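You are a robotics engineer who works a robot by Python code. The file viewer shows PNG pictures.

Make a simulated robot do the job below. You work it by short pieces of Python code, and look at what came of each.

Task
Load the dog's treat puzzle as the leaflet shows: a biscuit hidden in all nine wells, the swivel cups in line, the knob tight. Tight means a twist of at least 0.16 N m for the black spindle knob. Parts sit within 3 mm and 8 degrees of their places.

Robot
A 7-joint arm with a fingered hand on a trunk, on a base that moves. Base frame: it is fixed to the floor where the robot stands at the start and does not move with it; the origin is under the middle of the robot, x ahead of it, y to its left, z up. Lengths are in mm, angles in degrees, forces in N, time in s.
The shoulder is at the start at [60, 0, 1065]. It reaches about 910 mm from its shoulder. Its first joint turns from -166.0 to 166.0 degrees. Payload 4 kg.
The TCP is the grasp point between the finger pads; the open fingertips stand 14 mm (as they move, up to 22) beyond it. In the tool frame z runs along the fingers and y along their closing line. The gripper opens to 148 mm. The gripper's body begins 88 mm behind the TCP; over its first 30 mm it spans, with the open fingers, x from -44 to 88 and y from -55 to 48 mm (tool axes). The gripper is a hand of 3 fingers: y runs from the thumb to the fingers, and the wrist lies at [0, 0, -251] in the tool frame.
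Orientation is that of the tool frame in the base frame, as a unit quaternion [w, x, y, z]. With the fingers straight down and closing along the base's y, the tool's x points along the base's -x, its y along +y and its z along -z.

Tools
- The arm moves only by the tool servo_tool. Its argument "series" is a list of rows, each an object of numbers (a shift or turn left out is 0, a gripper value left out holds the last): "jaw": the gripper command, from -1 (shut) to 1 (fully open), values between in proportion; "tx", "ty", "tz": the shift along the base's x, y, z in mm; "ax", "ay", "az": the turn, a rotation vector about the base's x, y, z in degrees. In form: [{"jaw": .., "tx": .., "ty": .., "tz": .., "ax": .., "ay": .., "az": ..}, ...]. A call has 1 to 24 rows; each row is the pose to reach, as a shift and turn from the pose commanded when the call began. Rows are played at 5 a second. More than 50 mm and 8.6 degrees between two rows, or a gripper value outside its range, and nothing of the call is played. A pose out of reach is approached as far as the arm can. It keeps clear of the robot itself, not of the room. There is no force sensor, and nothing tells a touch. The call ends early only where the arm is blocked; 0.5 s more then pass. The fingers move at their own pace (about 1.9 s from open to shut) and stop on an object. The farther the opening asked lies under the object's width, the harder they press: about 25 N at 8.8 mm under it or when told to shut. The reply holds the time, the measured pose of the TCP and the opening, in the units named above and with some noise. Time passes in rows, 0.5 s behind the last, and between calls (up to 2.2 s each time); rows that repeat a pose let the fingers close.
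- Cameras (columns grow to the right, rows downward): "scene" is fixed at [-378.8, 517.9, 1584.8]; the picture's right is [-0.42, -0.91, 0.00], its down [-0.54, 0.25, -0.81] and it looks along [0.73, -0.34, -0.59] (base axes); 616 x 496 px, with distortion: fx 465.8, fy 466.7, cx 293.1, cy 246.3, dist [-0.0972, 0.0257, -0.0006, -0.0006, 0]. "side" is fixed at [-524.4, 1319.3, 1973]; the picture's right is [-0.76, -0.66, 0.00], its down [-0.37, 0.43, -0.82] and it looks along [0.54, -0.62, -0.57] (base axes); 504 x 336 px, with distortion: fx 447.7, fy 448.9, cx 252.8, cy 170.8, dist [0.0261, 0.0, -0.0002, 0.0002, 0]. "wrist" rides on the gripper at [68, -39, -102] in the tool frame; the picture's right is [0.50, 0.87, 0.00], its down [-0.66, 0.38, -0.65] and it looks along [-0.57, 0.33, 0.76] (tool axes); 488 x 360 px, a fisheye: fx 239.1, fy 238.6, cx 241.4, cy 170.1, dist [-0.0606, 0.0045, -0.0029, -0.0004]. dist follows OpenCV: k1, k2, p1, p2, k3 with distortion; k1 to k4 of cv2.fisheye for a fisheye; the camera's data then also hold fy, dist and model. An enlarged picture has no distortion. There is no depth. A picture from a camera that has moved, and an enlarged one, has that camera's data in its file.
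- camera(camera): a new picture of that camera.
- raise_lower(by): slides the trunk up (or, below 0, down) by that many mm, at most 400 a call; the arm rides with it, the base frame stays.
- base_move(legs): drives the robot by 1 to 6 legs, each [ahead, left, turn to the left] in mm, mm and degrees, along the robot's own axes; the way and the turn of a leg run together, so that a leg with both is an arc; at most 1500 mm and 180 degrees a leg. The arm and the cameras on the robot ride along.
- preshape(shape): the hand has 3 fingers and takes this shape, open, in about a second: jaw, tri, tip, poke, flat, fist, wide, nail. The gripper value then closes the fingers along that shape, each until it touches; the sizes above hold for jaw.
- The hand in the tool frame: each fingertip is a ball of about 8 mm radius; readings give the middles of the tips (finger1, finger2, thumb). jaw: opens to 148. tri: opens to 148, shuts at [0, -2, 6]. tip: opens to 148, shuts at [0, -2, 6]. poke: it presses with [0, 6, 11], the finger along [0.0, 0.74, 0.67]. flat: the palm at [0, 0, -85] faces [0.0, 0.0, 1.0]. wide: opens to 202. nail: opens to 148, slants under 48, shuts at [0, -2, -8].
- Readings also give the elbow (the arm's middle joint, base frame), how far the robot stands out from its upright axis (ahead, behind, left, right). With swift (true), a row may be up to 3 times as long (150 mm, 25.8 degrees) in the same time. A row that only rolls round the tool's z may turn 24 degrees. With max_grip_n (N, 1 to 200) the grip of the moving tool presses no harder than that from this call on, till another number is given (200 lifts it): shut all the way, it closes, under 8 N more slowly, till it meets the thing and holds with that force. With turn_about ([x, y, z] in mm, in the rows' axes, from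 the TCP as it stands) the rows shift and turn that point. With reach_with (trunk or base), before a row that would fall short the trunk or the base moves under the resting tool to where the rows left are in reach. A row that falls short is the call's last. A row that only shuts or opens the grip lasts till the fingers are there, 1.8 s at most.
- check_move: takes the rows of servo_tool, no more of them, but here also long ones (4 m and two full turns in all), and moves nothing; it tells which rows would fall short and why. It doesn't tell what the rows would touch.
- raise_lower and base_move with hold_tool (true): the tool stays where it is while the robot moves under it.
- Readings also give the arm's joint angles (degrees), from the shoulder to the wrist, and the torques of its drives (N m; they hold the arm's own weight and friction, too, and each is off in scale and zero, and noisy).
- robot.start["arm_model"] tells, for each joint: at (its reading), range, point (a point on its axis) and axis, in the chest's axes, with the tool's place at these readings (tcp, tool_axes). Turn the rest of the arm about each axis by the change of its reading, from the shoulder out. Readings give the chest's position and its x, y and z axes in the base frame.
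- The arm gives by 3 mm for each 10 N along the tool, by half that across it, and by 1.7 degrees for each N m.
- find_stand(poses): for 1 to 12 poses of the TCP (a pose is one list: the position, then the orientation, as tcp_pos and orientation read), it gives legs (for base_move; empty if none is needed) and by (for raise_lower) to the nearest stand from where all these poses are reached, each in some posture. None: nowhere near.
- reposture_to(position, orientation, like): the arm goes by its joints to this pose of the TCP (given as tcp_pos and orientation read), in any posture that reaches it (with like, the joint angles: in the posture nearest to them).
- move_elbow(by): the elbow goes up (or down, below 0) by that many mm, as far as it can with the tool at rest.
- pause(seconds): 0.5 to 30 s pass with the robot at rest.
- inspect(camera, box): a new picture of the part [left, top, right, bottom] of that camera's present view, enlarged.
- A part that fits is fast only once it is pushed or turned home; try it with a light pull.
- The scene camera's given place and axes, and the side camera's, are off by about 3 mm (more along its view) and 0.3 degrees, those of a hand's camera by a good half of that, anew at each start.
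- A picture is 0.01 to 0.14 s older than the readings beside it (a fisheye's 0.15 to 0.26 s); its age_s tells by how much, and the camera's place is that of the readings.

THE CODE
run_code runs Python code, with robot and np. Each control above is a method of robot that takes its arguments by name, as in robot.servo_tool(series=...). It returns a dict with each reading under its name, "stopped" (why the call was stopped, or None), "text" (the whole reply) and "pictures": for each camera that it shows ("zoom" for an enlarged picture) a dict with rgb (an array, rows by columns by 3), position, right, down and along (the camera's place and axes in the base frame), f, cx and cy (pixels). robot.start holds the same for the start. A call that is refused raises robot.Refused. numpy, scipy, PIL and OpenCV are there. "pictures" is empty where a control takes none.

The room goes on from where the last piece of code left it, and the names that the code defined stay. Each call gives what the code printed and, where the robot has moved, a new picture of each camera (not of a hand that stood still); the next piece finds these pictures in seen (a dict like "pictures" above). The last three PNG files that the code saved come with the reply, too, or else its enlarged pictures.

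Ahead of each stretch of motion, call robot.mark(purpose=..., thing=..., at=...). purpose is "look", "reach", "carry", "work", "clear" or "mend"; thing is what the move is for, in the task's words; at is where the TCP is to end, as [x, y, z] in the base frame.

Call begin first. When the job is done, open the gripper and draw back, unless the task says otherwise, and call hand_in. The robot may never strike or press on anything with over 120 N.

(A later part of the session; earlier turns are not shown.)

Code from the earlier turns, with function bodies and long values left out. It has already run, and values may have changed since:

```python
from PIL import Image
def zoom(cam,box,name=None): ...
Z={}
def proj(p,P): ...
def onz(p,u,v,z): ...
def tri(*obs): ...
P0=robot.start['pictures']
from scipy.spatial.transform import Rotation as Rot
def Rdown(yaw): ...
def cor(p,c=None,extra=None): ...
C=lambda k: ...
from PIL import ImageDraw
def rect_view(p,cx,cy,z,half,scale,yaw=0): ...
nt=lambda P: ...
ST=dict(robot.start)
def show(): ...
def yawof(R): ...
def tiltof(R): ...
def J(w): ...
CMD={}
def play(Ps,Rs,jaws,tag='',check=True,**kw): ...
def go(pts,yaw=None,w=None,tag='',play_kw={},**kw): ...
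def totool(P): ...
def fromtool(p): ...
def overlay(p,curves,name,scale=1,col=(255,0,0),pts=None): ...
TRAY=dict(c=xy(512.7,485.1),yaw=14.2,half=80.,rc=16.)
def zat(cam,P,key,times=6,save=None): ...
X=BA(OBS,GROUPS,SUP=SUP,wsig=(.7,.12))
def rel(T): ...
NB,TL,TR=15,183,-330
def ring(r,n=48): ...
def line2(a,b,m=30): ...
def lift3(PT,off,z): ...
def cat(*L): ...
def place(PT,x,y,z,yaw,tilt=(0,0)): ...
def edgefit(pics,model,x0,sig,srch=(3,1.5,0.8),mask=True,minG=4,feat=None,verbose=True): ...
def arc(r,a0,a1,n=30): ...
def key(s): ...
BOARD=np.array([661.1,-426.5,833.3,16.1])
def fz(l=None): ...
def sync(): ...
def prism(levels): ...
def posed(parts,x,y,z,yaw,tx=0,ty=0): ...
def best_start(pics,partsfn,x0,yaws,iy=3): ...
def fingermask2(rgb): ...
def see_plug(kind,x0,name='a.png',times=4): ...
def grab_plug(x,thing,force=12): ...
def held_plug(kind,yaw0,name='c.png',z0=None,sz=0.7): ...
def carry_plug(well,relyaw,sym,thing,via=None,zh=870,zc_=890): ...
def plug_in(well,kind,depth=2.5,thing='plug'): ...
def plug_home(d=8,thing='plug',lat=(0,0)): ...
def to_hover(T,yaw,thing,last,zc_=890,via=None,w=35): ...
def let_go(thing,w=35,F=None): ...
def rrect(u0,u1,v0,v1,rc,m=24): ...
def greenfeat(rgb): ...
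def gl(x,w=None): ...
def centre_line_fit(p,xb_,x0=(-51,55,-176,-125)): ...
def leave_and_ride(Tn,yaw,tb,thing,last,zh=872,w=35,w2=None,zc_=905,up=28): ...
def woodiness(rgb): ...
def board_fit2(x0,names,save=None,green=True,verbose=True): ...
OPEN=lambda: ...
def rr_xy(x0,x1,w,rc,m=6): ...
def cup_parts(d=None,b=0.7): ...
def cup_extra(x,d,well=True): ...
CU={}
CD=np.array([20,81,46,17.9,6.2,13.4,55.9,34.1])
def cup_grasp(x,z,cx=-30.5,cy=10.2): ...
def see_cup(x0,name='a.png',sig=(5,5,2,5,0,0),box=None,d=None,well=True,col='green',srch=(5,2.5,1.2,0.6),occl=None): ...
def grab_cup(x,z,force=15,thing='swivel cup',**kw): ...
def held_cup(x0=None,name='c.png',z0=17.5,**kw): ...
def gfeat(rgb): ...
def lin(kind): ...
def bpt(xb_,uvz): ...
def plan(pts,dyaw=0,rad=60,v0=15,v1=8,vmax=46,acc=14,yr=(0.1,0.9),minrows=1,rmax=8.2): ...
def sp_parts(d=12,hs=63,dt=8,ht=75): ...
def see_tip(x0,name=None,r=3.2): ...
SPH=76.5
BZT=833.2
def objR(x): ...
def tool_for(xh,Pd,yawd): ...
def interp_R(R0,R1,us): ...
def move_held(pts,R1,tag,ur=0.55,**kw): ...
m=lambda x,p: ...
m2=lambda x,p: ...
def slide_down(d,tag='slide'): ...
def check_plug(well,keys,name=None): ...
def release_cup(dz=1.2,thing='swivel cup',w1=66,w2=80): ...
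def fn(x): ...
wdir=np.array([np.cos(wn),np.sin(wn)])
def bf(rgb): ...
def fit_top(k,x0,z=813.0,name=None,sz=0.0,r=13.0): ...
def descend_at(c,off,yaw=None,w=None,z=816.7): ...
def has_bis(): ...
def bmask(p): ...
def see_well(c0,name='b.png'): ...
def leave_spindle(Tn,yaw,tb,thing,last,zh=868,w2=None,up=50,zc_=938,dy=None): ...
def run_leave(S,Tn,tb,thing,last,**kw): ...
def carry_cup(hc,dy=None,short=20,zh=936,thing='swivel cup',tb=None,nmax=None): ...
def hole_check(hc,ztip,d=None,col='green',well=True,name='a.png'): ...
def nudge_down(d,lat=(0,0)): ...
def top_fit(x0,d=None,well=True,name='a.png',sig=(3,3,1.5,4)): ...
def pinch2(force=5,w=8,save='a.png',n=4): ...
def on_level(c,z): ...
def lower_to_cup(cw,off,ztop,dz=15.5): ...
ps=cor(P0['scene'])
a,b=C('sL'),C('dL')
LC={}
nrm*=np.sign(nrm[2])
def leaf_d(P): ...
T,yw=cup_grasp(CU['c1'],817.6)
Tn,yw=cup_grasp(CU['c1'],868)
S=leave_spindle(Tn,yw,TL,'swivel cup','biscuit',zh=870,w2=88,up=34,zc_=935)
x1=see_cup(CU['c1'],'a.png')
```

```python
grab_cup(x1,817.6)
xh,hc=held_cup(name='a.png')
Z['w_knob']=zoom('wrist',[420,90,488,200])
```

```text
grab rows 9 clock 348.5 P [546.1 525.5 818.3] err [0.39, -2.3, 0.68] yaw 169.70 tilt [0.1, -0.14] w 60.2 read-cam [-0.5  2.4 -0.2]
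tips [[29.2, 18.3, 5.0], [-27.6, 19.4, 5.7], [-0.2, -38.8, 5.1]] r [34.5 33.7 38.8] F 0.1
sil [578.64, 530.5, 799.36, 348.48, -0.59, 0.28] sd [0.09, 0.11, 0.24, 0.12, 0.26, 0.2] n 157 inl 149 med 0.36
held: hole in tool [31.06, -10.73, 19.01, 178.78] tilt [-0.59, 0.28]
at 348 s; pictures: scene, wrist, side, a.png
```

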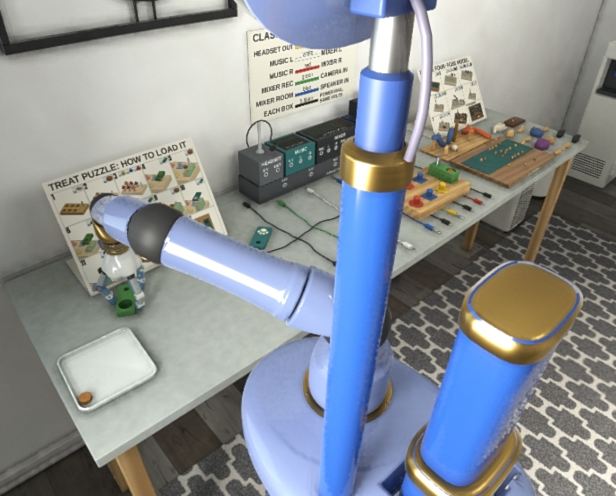

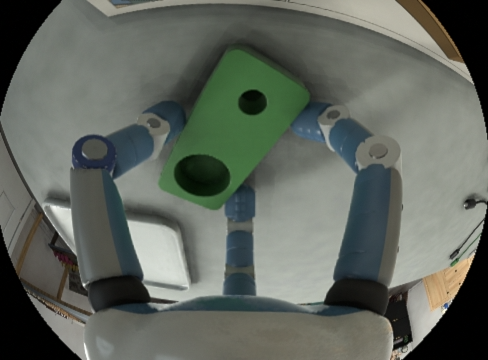

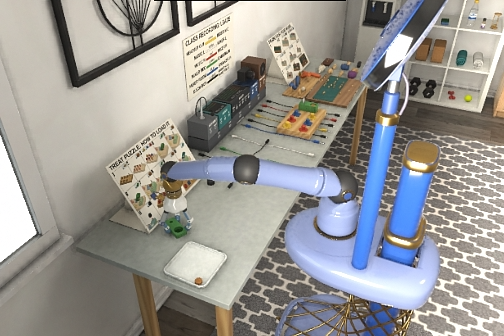

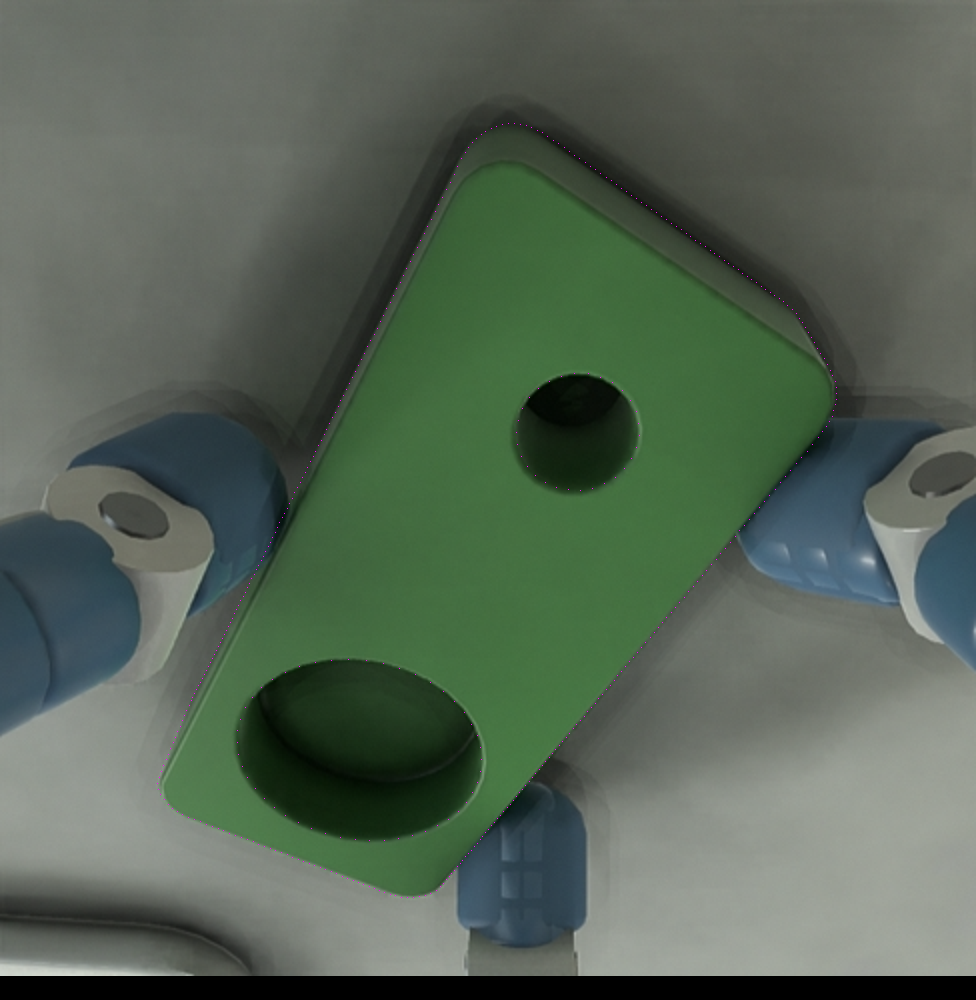

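```python
hc=np.array([31,-13.5,17.5,179.6])
carry_cup(hc,short=28)
print(ST['fingertips']);sync()
xh,hc=held_cup(hc,name='a.png')
zs=BZT+SPH+(ST['P'][2]-CMD['P'][2])
tip=see_tip(np.r_[737.0,-561.6,zs],'b.png',r=3.0);print(tip)
```

```text
carry rows 17 clock 352.4 P [504.5  12.9 933.7] err [-0.71, -0.77, 1.7] yaw -163.37 tilt [-0.15, -0.26] w 52.9 read-cam [-0.2  0.3  0.7]
[[18.0, 17.7, 2.7], [-17.2, 17.1, 1.8], [-0.6, -38.6, 6.1]]
base n,t,h [  35.8 -439.2] 16.3 clock 356.7
after ride P [ 680.1 -592.6  937.2] nt [ 483.8 -761.4] err [0.66, 1.31, 5.17] yaw -163.64 cmd -163.70 tilt [-0.32, -0.16] read-cam [ 0.4  0.5 -0.2] w 52.9
[[18.0, 17.7, 2.7], [-17.2, 17.1, 1.8], [-0.6, -38.6, 6.1]]
sil [707.31, -568.43, 928.31, 20.07, -2.13, -7.73] sd [0.09, 0.18, 0.28, 0.14, 0.62, 0.19] n 71 inl 59 med 0.58
held: hole in tool [32.92, -15.61, 8.8, 183.71] tilt [-2.13, -7.73]
fit [736.33, -561.6, 2.95] sd [0.02, 0.02, 0.02] n 35 inl 35 med 0.10
[ 736.3 -561.6  909.8]
at 357 s; pictures: scene, wrist, side, a.png, b.png
```

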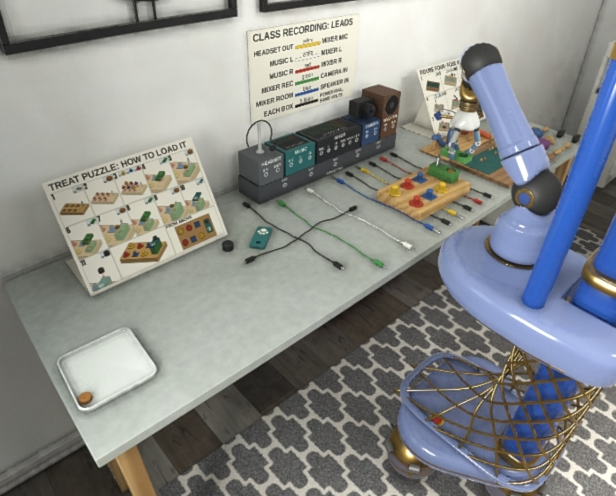

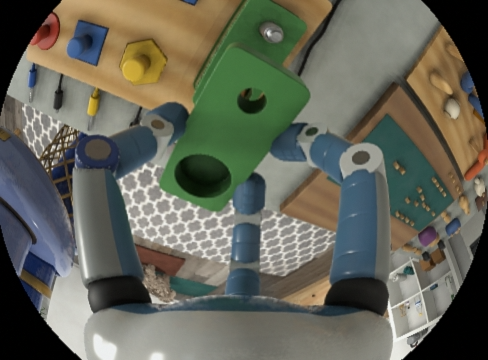

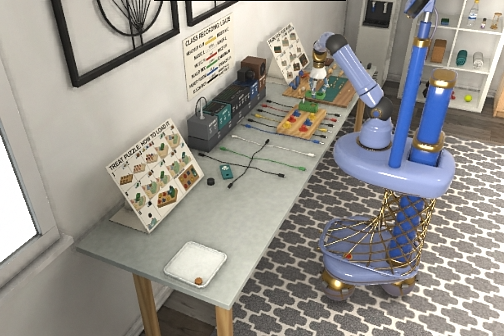

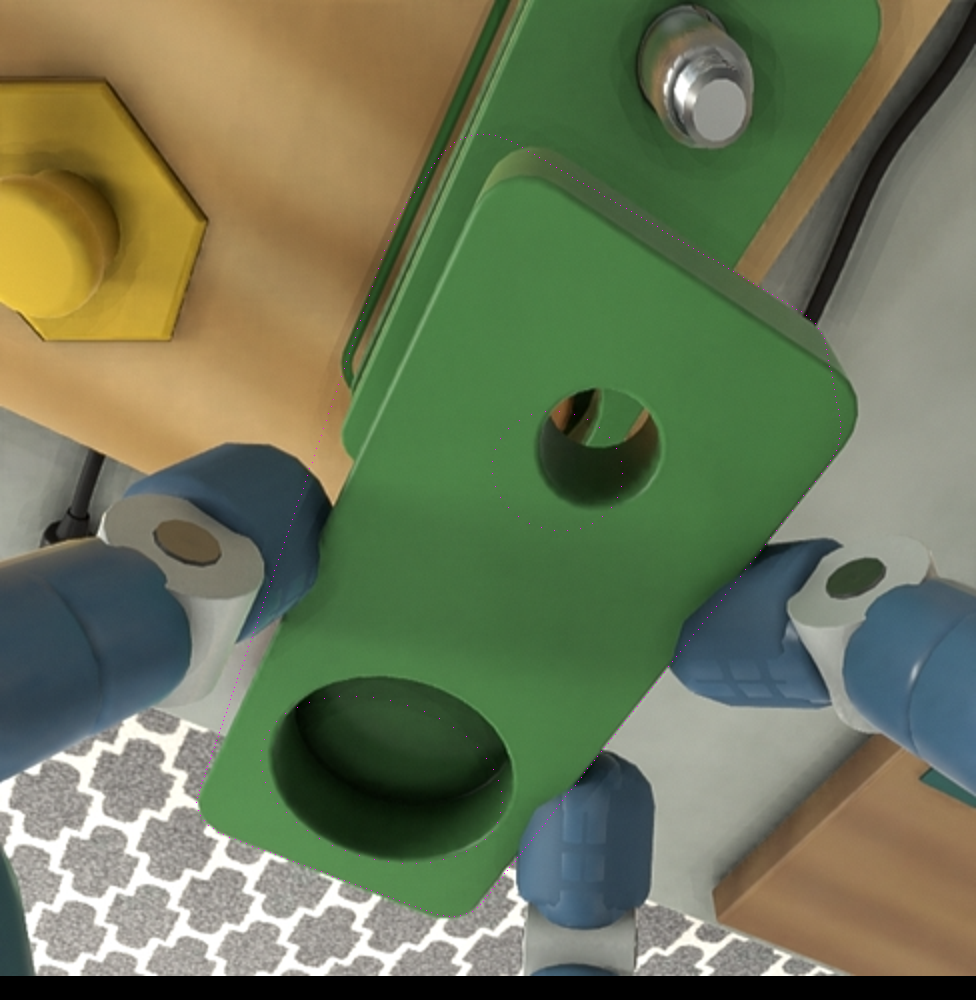

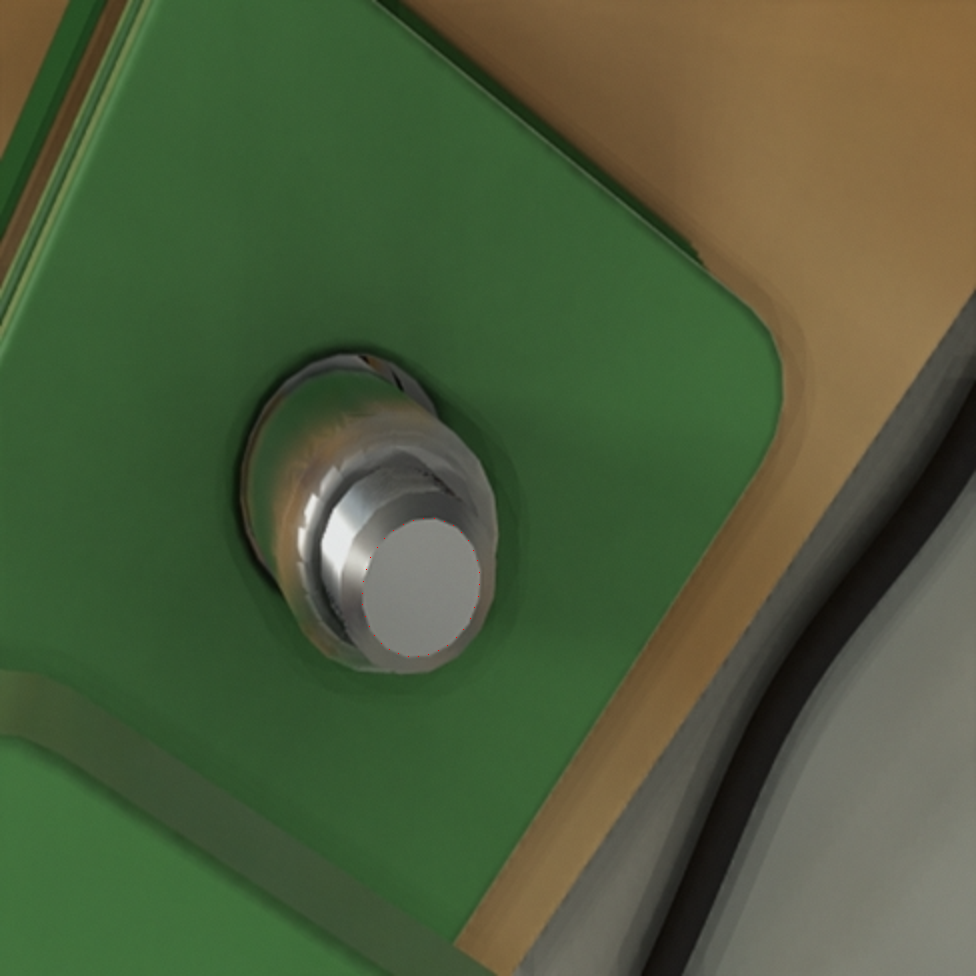

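```python
def top_model(d,well=True):
    b=0.35;L=[lift3(line2((-d[1]+8,s*(d[2]/2-b)),(d[0]-8,s*(d[2]/2-b)),40),(0,0),d[3]-b) for s in (1,-1)]
    L+=[lift3(line2((e,-15),(e,15),16),(0,0),d[3]-b) for e in (d[0]-b,-d[1]+b)]
    L.append(lift3(ring(d[5]/2+0.15,30),(0,0),d[3]))
    if well: L.append(lift3(ring(d[7]/2+0.15,48),(-d[6],0),d[3]))
    return cat(*L)
def top_fit6(x0,d=None,well=True,name='a.png',sig=(3,3,2,4,3,3),srch=(2,1.2,0.6),extra=None):
    d=CD if d is None else d
    V=np.vstack(posed(cup_parts(d),*x0[:4]));uv=proj(cor(ST['wp']),V);lo=uv.min(0)-10;hi=uv.max(0)+10
    k=key('wc');Z[k]=zoom('wrist',[max(lo[0],0),max(lo[1],0),min(hi[0],488),min(hi[1],360)]);p=C(k)
    PT=top_model(d,well)
    PT=cat(PT,lift3(line2((d[0]-0.35,-15),(d[0]-0.35,15),16),(0,0),0.35))
    mdl=lambda x,p: place(PT,*x[:4],tilt=x[4:6])
    x=edgefit([p],mdl,np.r_[x0,0,0][:6],sig,srch=srch,minG=3,mask=lambda p: fingermask2(p['rgb']))
    if name: overlay(p,[mdl(x,p)[0]],name,2,col=(255,0,255))
    print('in tool',np.round(totool(x[:3]),2),round((x[3]-yawof(ST['R']))%360,2))
    return x
kk=[k for k in Z if k.startswith('wc')][-1];p=C(kk);zt=ST['P'][2]+0.2
h_=onz(p,299.7,223.3,zt);w_=onz(p,196.5,382,zt);print(h_,w_,np.linalg.norm(h_-w_))
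xh=top_fit6(np.r_[h_[:2],zt-17.9,np.degrees(np.arctan2(*(h_-w_)[1::-1]))])
xh=top_fit6(xh,srch=(1,0.6))
```

```text
[ 707.6 -571.8  937.4] [ 655.5 -586.6  937.4] 54.211064213410225
fit [707.53, -572.86, 919.63, 16.64, -3.0, -1.0] sd [0.06, 0.13, 0.18, 0.07, 0.37, 0.14] n 143 inl 140 med 0.26
in tool [ 31.9 -11.3  17.5] 180.29
fit [707.51, -572.9, 919.52, 16.62, -3.16, -0.99] sd [0.06, 0.13, 0.17, 0.07, 0.38, 0.14] n 142 inl 138 med 0.29
in tool [ 31.8 -11.3  17.6] 180.26
at 357 s; pictures: a.png
```

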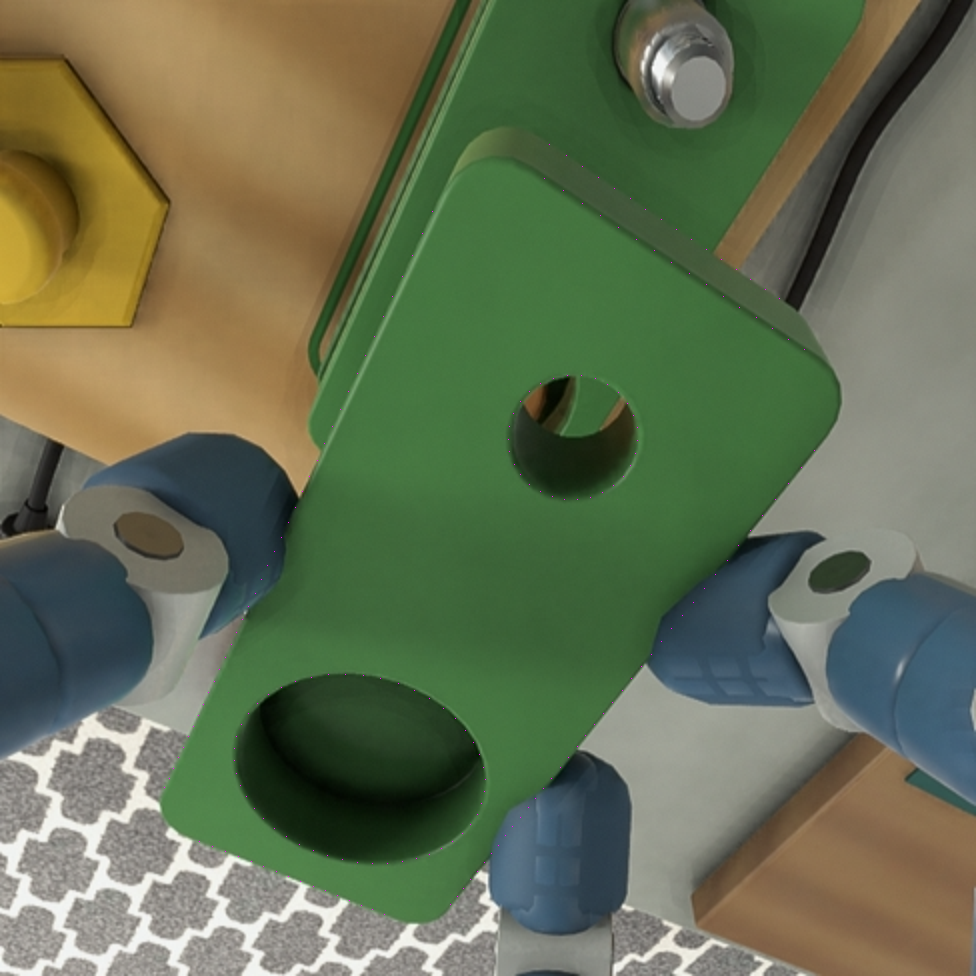

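```python
Pc,Rc=tool_for(xh,[tip[0],tip[1],zs-9.5],16.2);print(Pc,yawof(Rc),tiltof(Rc),CMD['P'])
HX=np.r_[totool(xh[:3])];HR=ST['R'].inv()*objR(xh)
def held_now():
    R=ST['R']*HR;z=R.apply([0,0,1]);x_=R.apply([1,0,0])
    return np.r_[fromtool(HX),np.degrees(np.arctan2(x_[1],x_[0])),np.degrees(-z[1]),np.degrees(z[0])]
robot.mark(purpose='carry',thing='swivel cup',at=[float(a) for a in Pc])
move_held([Pc+[0,0,17],Pc],Rc,'over spindle',rad=6,v0=7,v1=3,acc=4,vmax=12)
print('F',round(fz(),1),ST['fingertips'])
xn=top_fit6(held_now(),name=None,srch=(1,0.6))
def tip_in_hole(xn,zt,name='a.png'):
    ax=objR(xn).apply([0,0,1]);hcn=xn[:3]+ax*(zt-xn[2])/ax[2]
    k=key('wt');zat('wrist',hcn,k,6);p=C(k)
    overlay(p,[place(lift3(ring(3,60),(0,0),0),*hcn,0)[0]],name,2,col=(255,0,255));return hcn,k
hcn,kk=tip_in_hole(xn,BZT+SPH+(ST['P'][2]-CMD['P'][2]))
```

```text
[ 709.1 -582.1  917.2] -164.06190525807827 [ 2.8  0.8 -0. ] [ 680.1 -592.6  937.1]
over spindle rows 6 clock 358.6 P [ 709.6 -582.6  918.2] err [0.57, -0.55, 1.04] yaw -164.25 tilt [2.86, 0.55] w 52.9 read-cam [-0.5  0.7 -0.3]
F -0.8 [[18.0, 17.7, 2.7], [-17.2, 17.1, 1.8], [-0.6, -38.6, 6.1]]
fit [737.1, -562.13, 901.58, 16.13, -0.16, -0.43] sd [0.06, 0.13, 0.19, 0.08, 0.37, 0.15] n 155 inl 138 med 0.30
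in tool [ 31.9 -11.4  17.4] 180.38
at 359 s; pictures: scene, wrist, side, a.png
```

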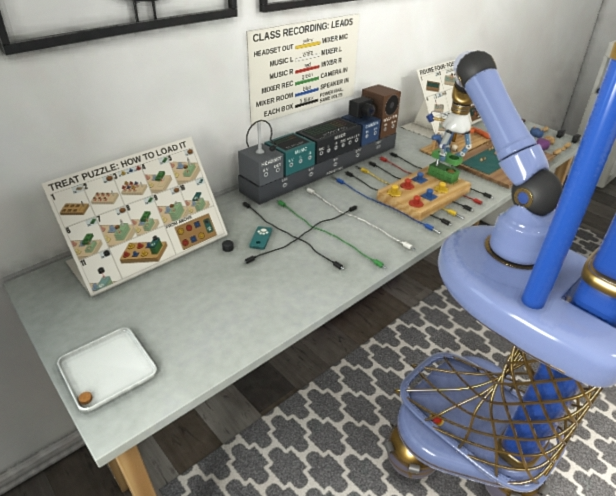

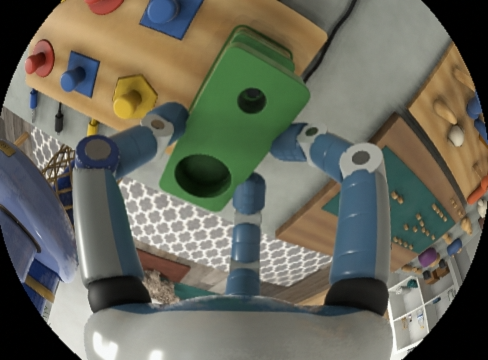

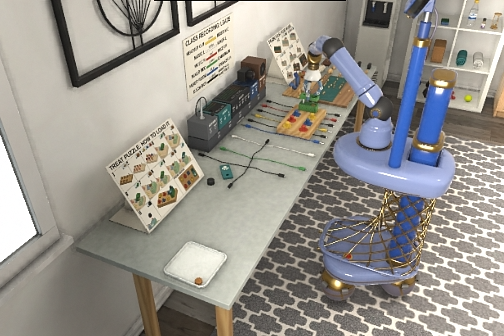

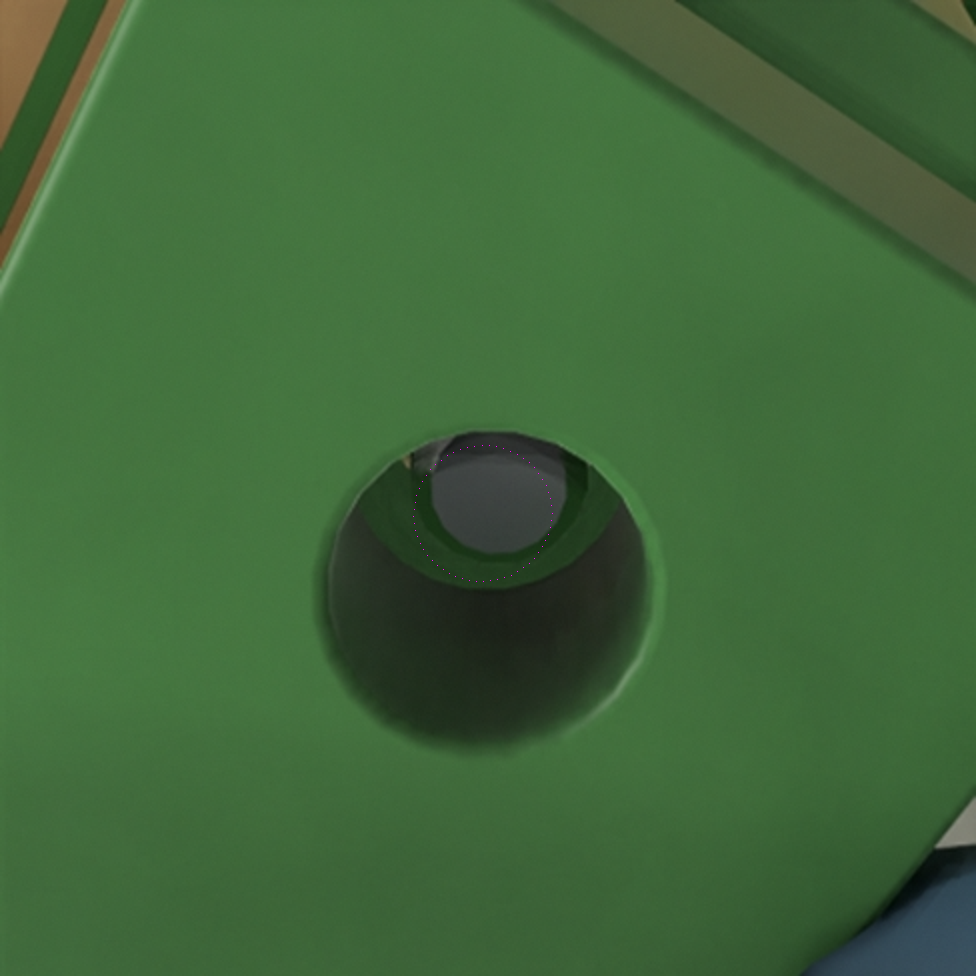

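```python
t_=onz(C(kk),499/2-.25,486/2-.25,hcn[2]);t_=see_tip(t_,None,r=3.0);e=t_-hcn;print(e)
robot.mark(purpose='carry',thing='swivel cup',at=[float(CMD['P'][0]),float(CMD['P'][1]),float(CMD['P'][2]-31)])
assert np.hypot(*e[:2])<2
F=nudge_down(7,lat=0.7*e[:2])
assert F<2.5
slide_down(23.9)
Z['tmp']=zoom('wrist',[130,10,350,230],'a.png');zat('scene',bpt(BOARD,[10,-151.5,30]),'sC',6,'b.png')
xn=top_fit6(held_now(),name=None,srch=(1.2,0.6))
```

```text
fit [738.3, -561.68, 2.89] sd [0.03, 0.03, 0.02] n 26 inl 24 med 0.16
[1.3 0.4 0. ]
over shoulder rows 3 clock 359.5 P [ 710.2 -581.9  911.3] err [0.22, -0.15, 1.07] yaw -164.17 tilt [2.85, 0.57] w 52.9 read-cam [ 1.  -0.3 -0.7]
F 0.0 [[16.7, 16.8, 2.1], [-17.2, 17.1, 1.8], [-0.6, -38.6, 6.1]]
slide rows 5 clock 360.8 P [ 710.  -582.4  888. ] err [0.0, -0.61, 1.71] yaw -164.16 tilt [2.93, 0.58] w 52.4 read-cam [ 0.9  1.5 -1.8]
F 0.5 tips [[16.7, 16.8, 2.1], [-17.2, 17.1, 1.8], [-0.6, -38.6, 6.1]]
fit [737.51, -562.0, 871.47, 16.03, -0.14, -0.51] sd [0.1, 0.15, 0.26, 0.1, 0.4, 0.2] n 127 inl 120 med 0.32
in tool [ 32.  -11.2  17.3] 180.19
at 361 s; pictures: scene, wrist, side, a.png, b.png
```

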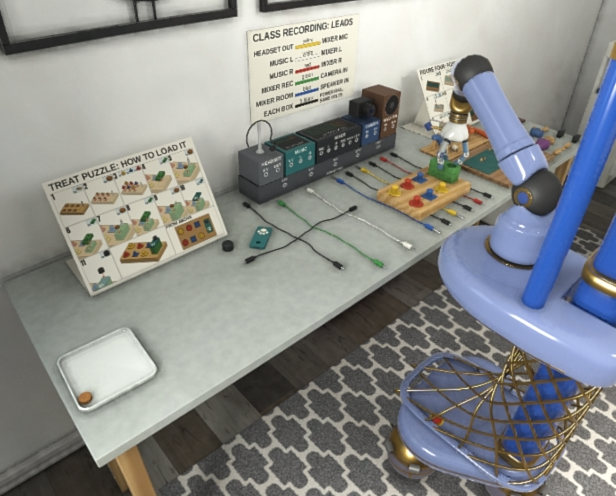

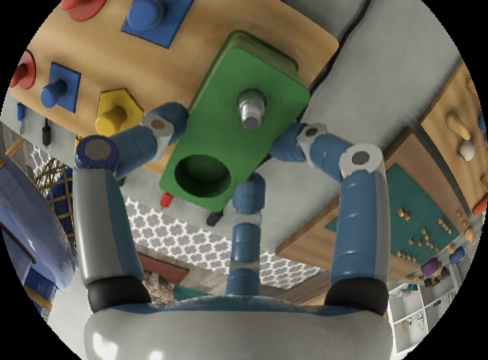

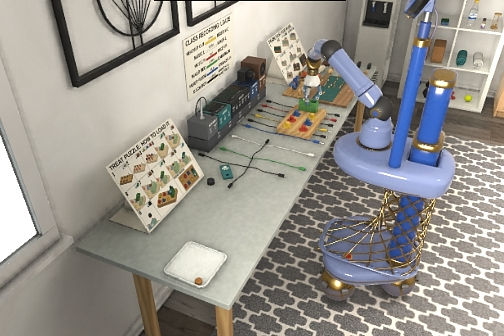

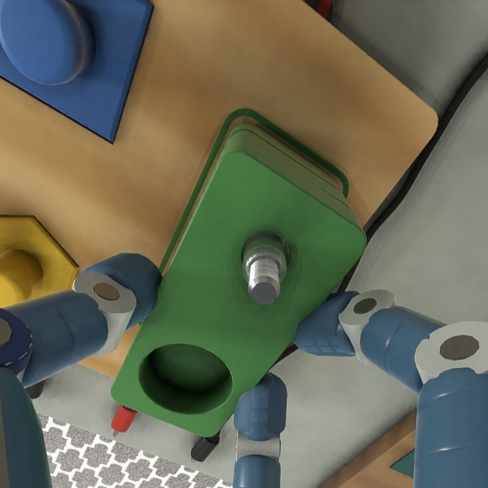

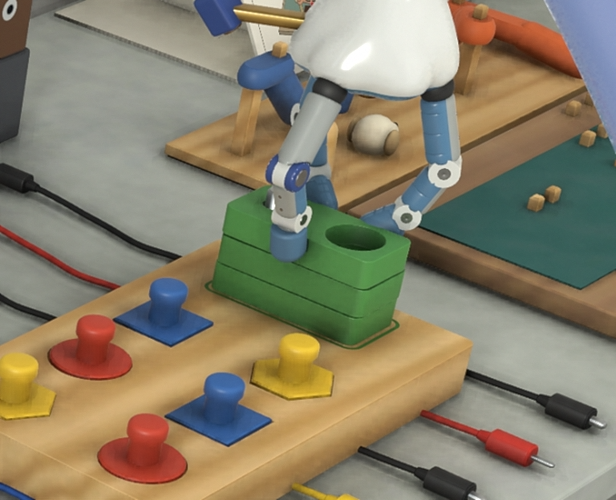

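```python
release_cup(dz=0.8)
x3=top_fit6(np.r_[xn[:2],869+ST['P'][2]-CMD['P'][2],16.1,0,0],name='a.png',sig=(3,3,2,4,0.3,0.3),srch=(1.5,1,0.6))
assert abs(x3[3]-16.2)<1.5
CW3=np.r_[x3[:2],886.9]+Rot.from_euler('z',x3[3],degrees=True).apply([-55.9,0,0])
Tn=np.r_[X['b9'][:2],872]
S=leave_spindle(Tn,-105.8,TL,'biscuit','swivel cup',zh=872,w2=3,up=50,zc_=944)
assert all(p[2]>928 for p in S[0] if 8<nt(p)[1]-nt(CMD['P'])[1]<200)
run_leave(S,Tn,TL,'biscuit','swivel cup')
sync();zat('wrist',X['b9'],'t9',4,'b.png');c9=fit_top('t9',X['b9'],813.0+(ST['P'][2]-CMD['P'][2]),name='b.png',sz=0.15);print(c9-X['b9']);show()
```

```text
release rows 4 clock 362.9 P [ 710.2 -582.4  886.1] err [0.25, -0.61, 0.63] yaw -164.17 tilt [2.87, 0.55] w 79.1 read-cam [-0.   2.6 -0.2]
[[42.8, 24.5, 6.2], [-40.4, 24.5, 6.2], [0.4, -48.4, 6.4]] -0.1
fit [738.15, -561.43, 871.65, 16.75, -0.11, -1.46] sd [0.09, 0.13, 0.24, 0.09, 0.28, 0.16] n 140 inl 122 med 0.49
in tool [ 32.5 -11.8  15.2] 180.92
[[515.0, -759.0, 895.0, -164.0], [515.0, -759.0, 918.0, -164.0], [513.0, -738.0, 941.0, -164.0], [505.0, -696.0, 944.0, -164.0], [495.0, -654.0, 945.0, -161.0], [486.0, -611.0, 945.0, -158.0], [476.0, -569.0, 946.0, -154.0], [468.0, -526.0, 945.0, -149.0], [461.0, -484.0, 943.0, -145.0], [456.0, -441.0, 940.0, -140.0], [452.0, -398.0, 935.0, -135.0], [450.0, -355.0, 929.0, -130.0], [449.0, -312.0, 923.0, -125.0], [449.0, -269.0, 915.0, -120.0], [450.0, -227.0, 906.0, -116.0], [452.0, -184.0, 897.0, -112.0], [453.0, -142.0, 888.0, -109.0], [455.0, -105.0, 880.0, -106.0], [456.0, -81.0, 874.0, -106.0], [457.0, -70.0, 872.0, -106.0]]
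rise+swing rows 20 clock 367.5 P [457.7  61.8 873.3] err [0.03, -0.67, 1.32] yaw -105.83 tilt [-0.18, 0.06] w 4.3 read-cam [ 0.7  1.7 -0. ]
base n,t,h [ 43.7 182.6] 16.3 clock 372.3
after ride P [284.2 661.2 877.1] nt [460.2 553.3] err [-4.55, 0.58, 5.1] yaw -105.68 cmd -105.80 tilt [-0.01, 0.05] read-cam [0.5 1.6 1. ] w 4.0
fit [286.86, 659.42, 812.48] sd [0.05, 0.1, 0.15] n 56 inl 56 med 0.11
[ 1.8 -0.5 -0.7]
t 372.9 tcp [284.7, 662.8, 878.1] w 4.0 tips [[7.8, 5.1, 5.0], [-8.1, 5.2, 5.4], [0.1, -9.1, 6.6]] 
 j [-66.6, 43.2, -29.9, 89.7, 25.0, 54.0, 60.6] tq [-0.09, -13.5, -2.73, -5.52, 0.01, -0.05, -0.04] 
 base [-10.0, 187.4, 16.3] chest [-10.2, 187.9, 1068.0] elbow [95.9, 454.0, 1287.0]
at 373 s; pictures: scene, wrist, side, a.png, b.png
```

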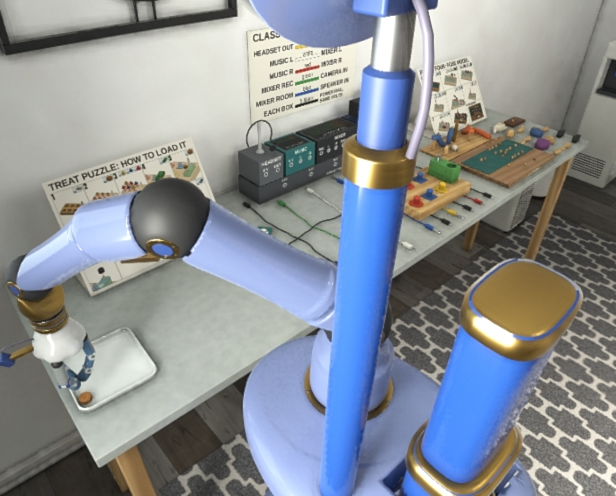

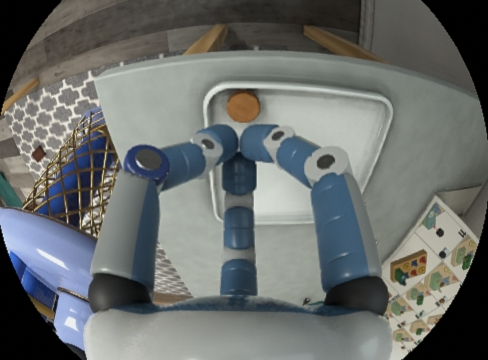

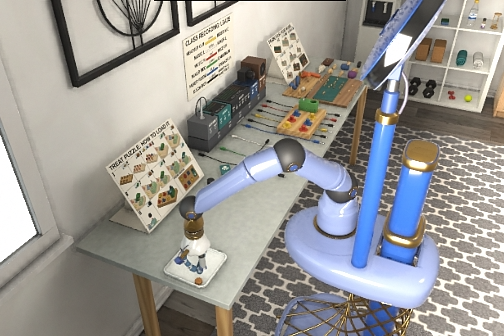

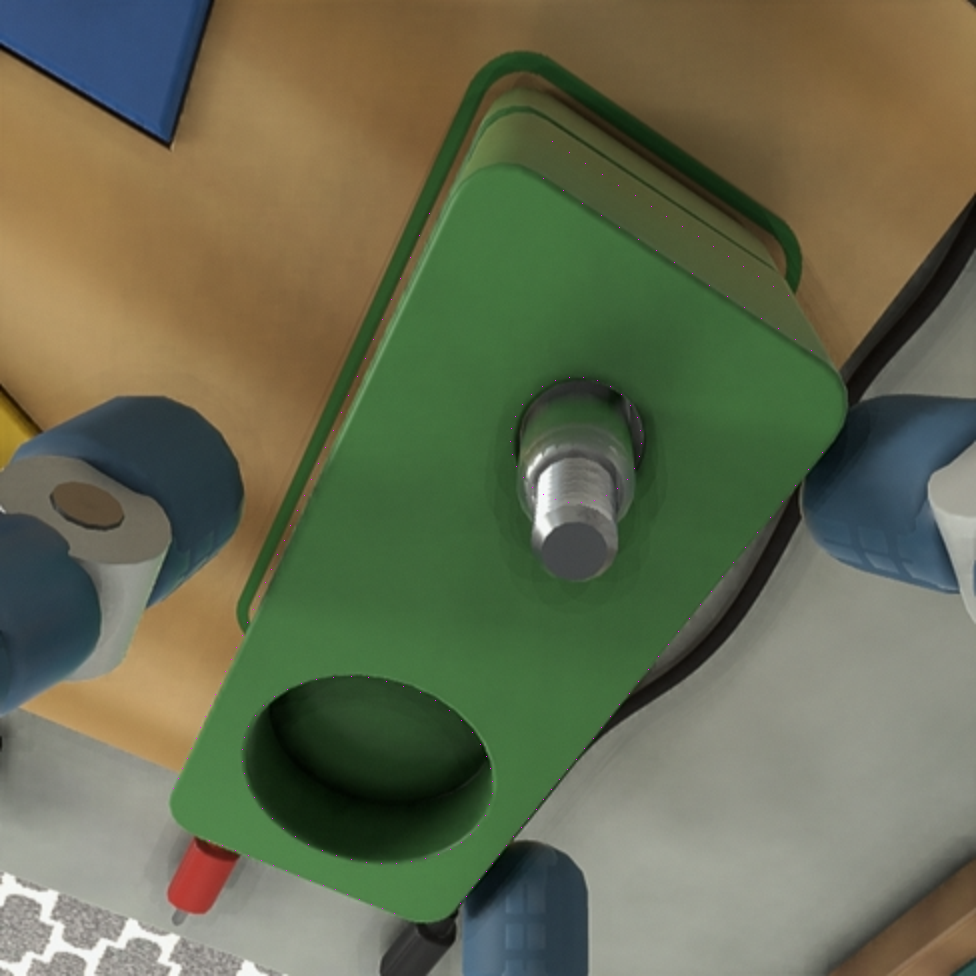

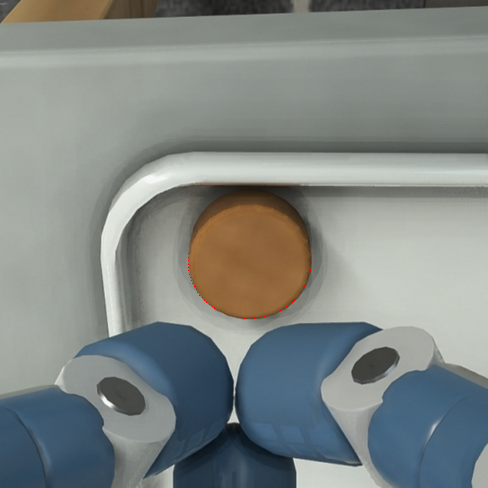

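```python
T=np.r_[rel(c9)[:2],826.6]
robot.mark(purpose='reach',thing='biscuit',at=[float(a) for a in T])
go([[T[0],T[1],T[2]+28],T],yaw=-105.8,tag='touch',rad=15,v0=11,v1=2.5,acc=5,yr=(0,0.6));print('F',round(fz(),1),'tips',ST['fingertips'])
Z['tmp']=zoom('wrist',[165,75,315,205],'a.png');zat('scene',T,'sH',6,'b.png')
```

```text
touch rows 6 clock 374.5 P [286.4 658.1 827.8] err [-0.41, -1.37, 1.17] yaw -105.66 tilt [0.08, 0.08] w 4.0 read-cam [0.3 2.  1. ]
F 4.9 tips [[7.8, 5.1, 5.0], [-8.1, 5.2, 5.4], [-0.2, -9.2, 5.4]]
at 374 s; pictures: scene, wrist, side, a.png, b.png
```

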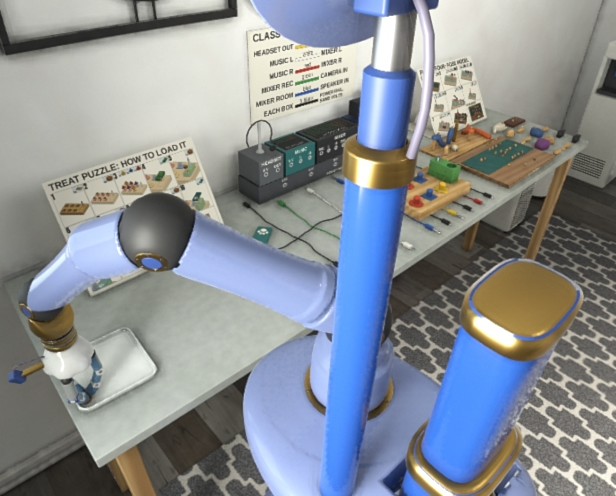

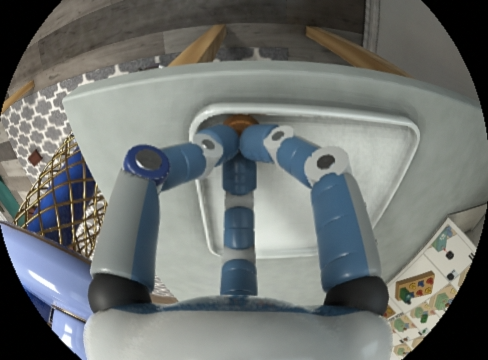

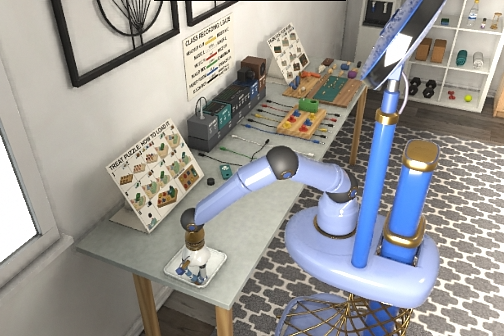

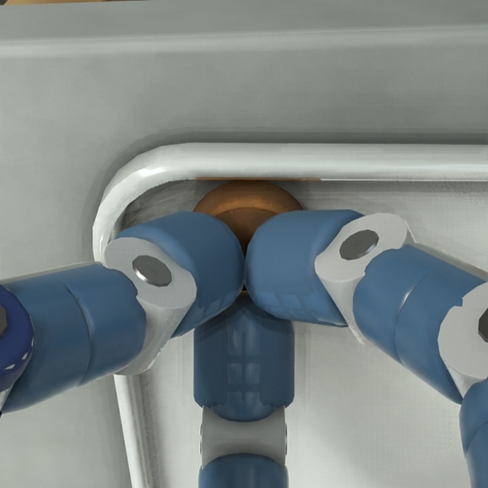

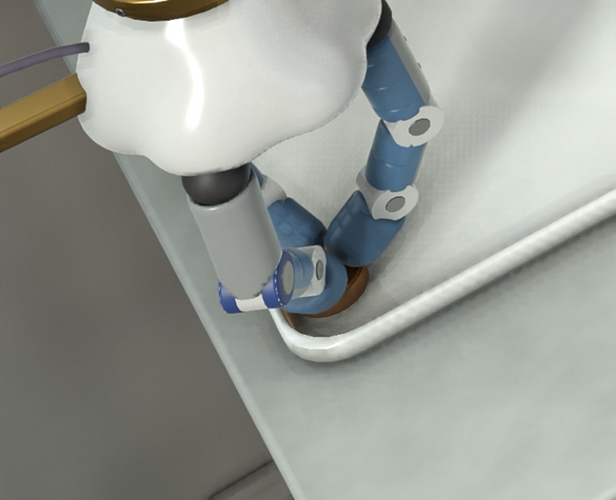

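```python
ux=np.array([wdir[1],-wdir[0]]);d=np.r_[18*ux-16*wdir,0];P=CMD['P']+[0,0,0.5];R=CMD['R']
robot.mark(purpose='work',thing='biscuit',at=[float(a) for a in P+d])
Ps=[P+d*u for u in (0.08,0.28,0.55,0.8,0.95,1.0)]+[P+d+[0,0,3.5],P+d+[0,0,6],P+d+[0,0,6]]
play(Ps,[R]*len(Ps),[None]*7+[J(36)]*2,tag='slide out');print('F',round(fz(),1),ST['fingertips'])
c0=c9+d;zat('wrist',c0,'t9',3.5,'a.png');c9b=fit_top('t9',c0,813.0+(ST['P'][2]-CMD['P'][2]),name='b.png',sz=0.15);print(c9b-c0,c9b-ST['P'])
```

```text
slide out rows 9 clock 376.7 P [307.9 648.2 833.9] err [-0.28, -0.15, 0.79] yaw -105.66 tilt [-0.03, 0.14] w 35.0 read-cam [-0.9  0.9  0.1]
F 0.5 [[22.2, 12.6, 6.1], [-22.4, 12.2, 6.4], [0.0, -26.1, 5.3]]
fit [305.0, 649.25, 813.79] sd [0.35, 3.19, 0.15] n 2 inl 2 med 0.22
[-3.2  0.9  1.3] [ -3.    1.1 -20.1]
at 377 s; pictures: scene, wrist, side, a.png, b.png
```

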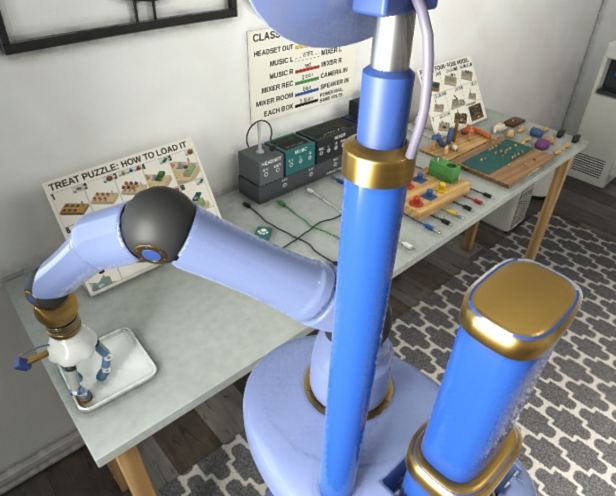

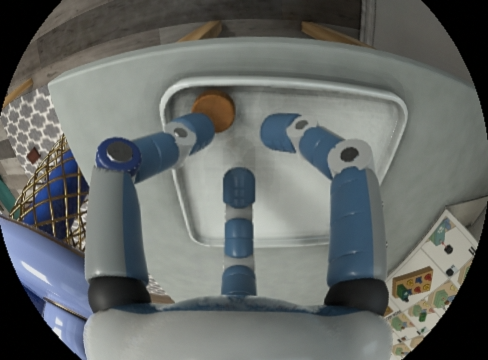

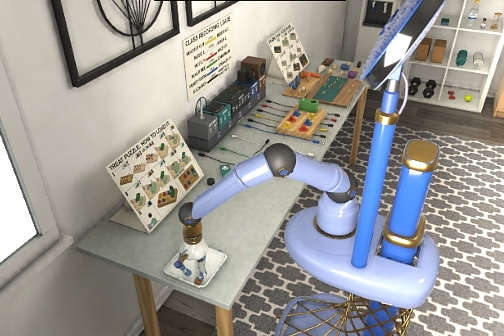

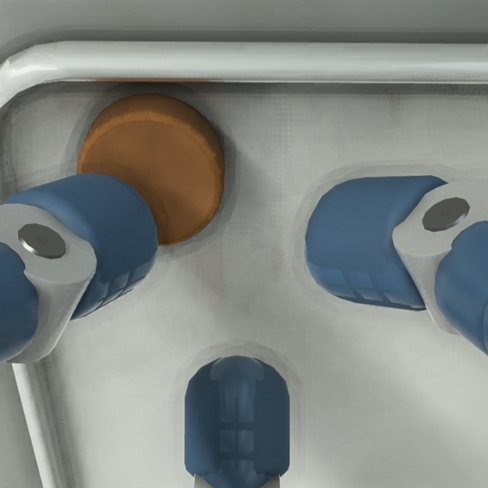

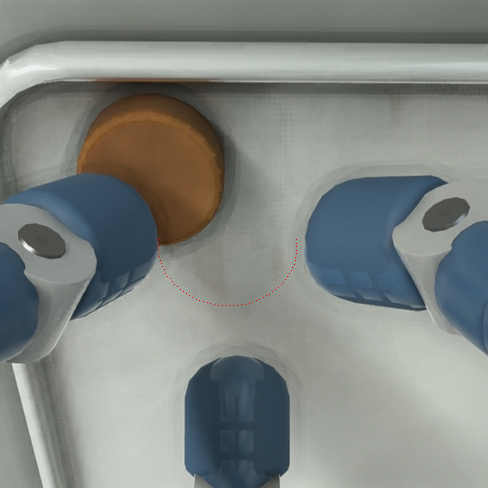

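```python
zt=813.0+(ST['P'][2]-CMD['P'][2])
c0=onz(C('t9'),151,178,zt);zat('wrist',c0,'t9c',3.2,'a.png');p=C('t9c')
def bis_fit2(k,c0,name=None):
    p=C(k);d=p['position']-np.array(c0[:3]);a=np.degrees(np.arctan2(d[1],d[0]))
    PT=cat(lift3(arc(13,a+80,a+280,60),(0,0),-0.7),lift3(arc(12.9,a-70,a+70,40),(0,0),-8.5))
    mdl=lambda x,p: place(PT,x[0],x[1],x[2],0)
    x=edgefit([p],mdl,c0,[4,4,0.5],srch=(2,1.2,0.7),minG=2,feat=bf,mask=lambda p: fingermask2(p['rgb']))
    if name: overlay(p,[mdl(x,p)[0]],name,2)
    return x
c9b=bis_fit2('t9c',c0,'a.png');print('moved',(c9b-c9)[:2]@ux,(c9b-c9)[:2]@wdir,'hand rel',(ST['P']-c9b)[:2]@ux,(ST['P']-c9b)[:2]@wdir)
im=Image.fromarray(rect_view(p,c9b[0],c9b[1],zt,42,10,yaw=TRAY['yaw']));dr=ImageDraw.Draw(im)
for i in range(-40,41,10):
    dr.line([(420+i*10,0),(420+i*10,840)],fill=(255,0,0) if i==0 else (255,160,0));dr.line([(0,420+i*10),(840,420+i*10)],fill=(255,0,0) if i==0 else (255,160,0))
im.save('b.png');zat('scene',c9b,'sH',6,'c.png')
```

```text
fit [288.49, 658.82, 812.62] sd [0.04, 0.14, 0.31] n 67 inl 67 med 0.13
moved 1.439665046648622 -0.9842924386506168 hand rel 16.249757097655255 -15.094362633230245
at 377 s; pictures: a.png, b.png, c.png
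```

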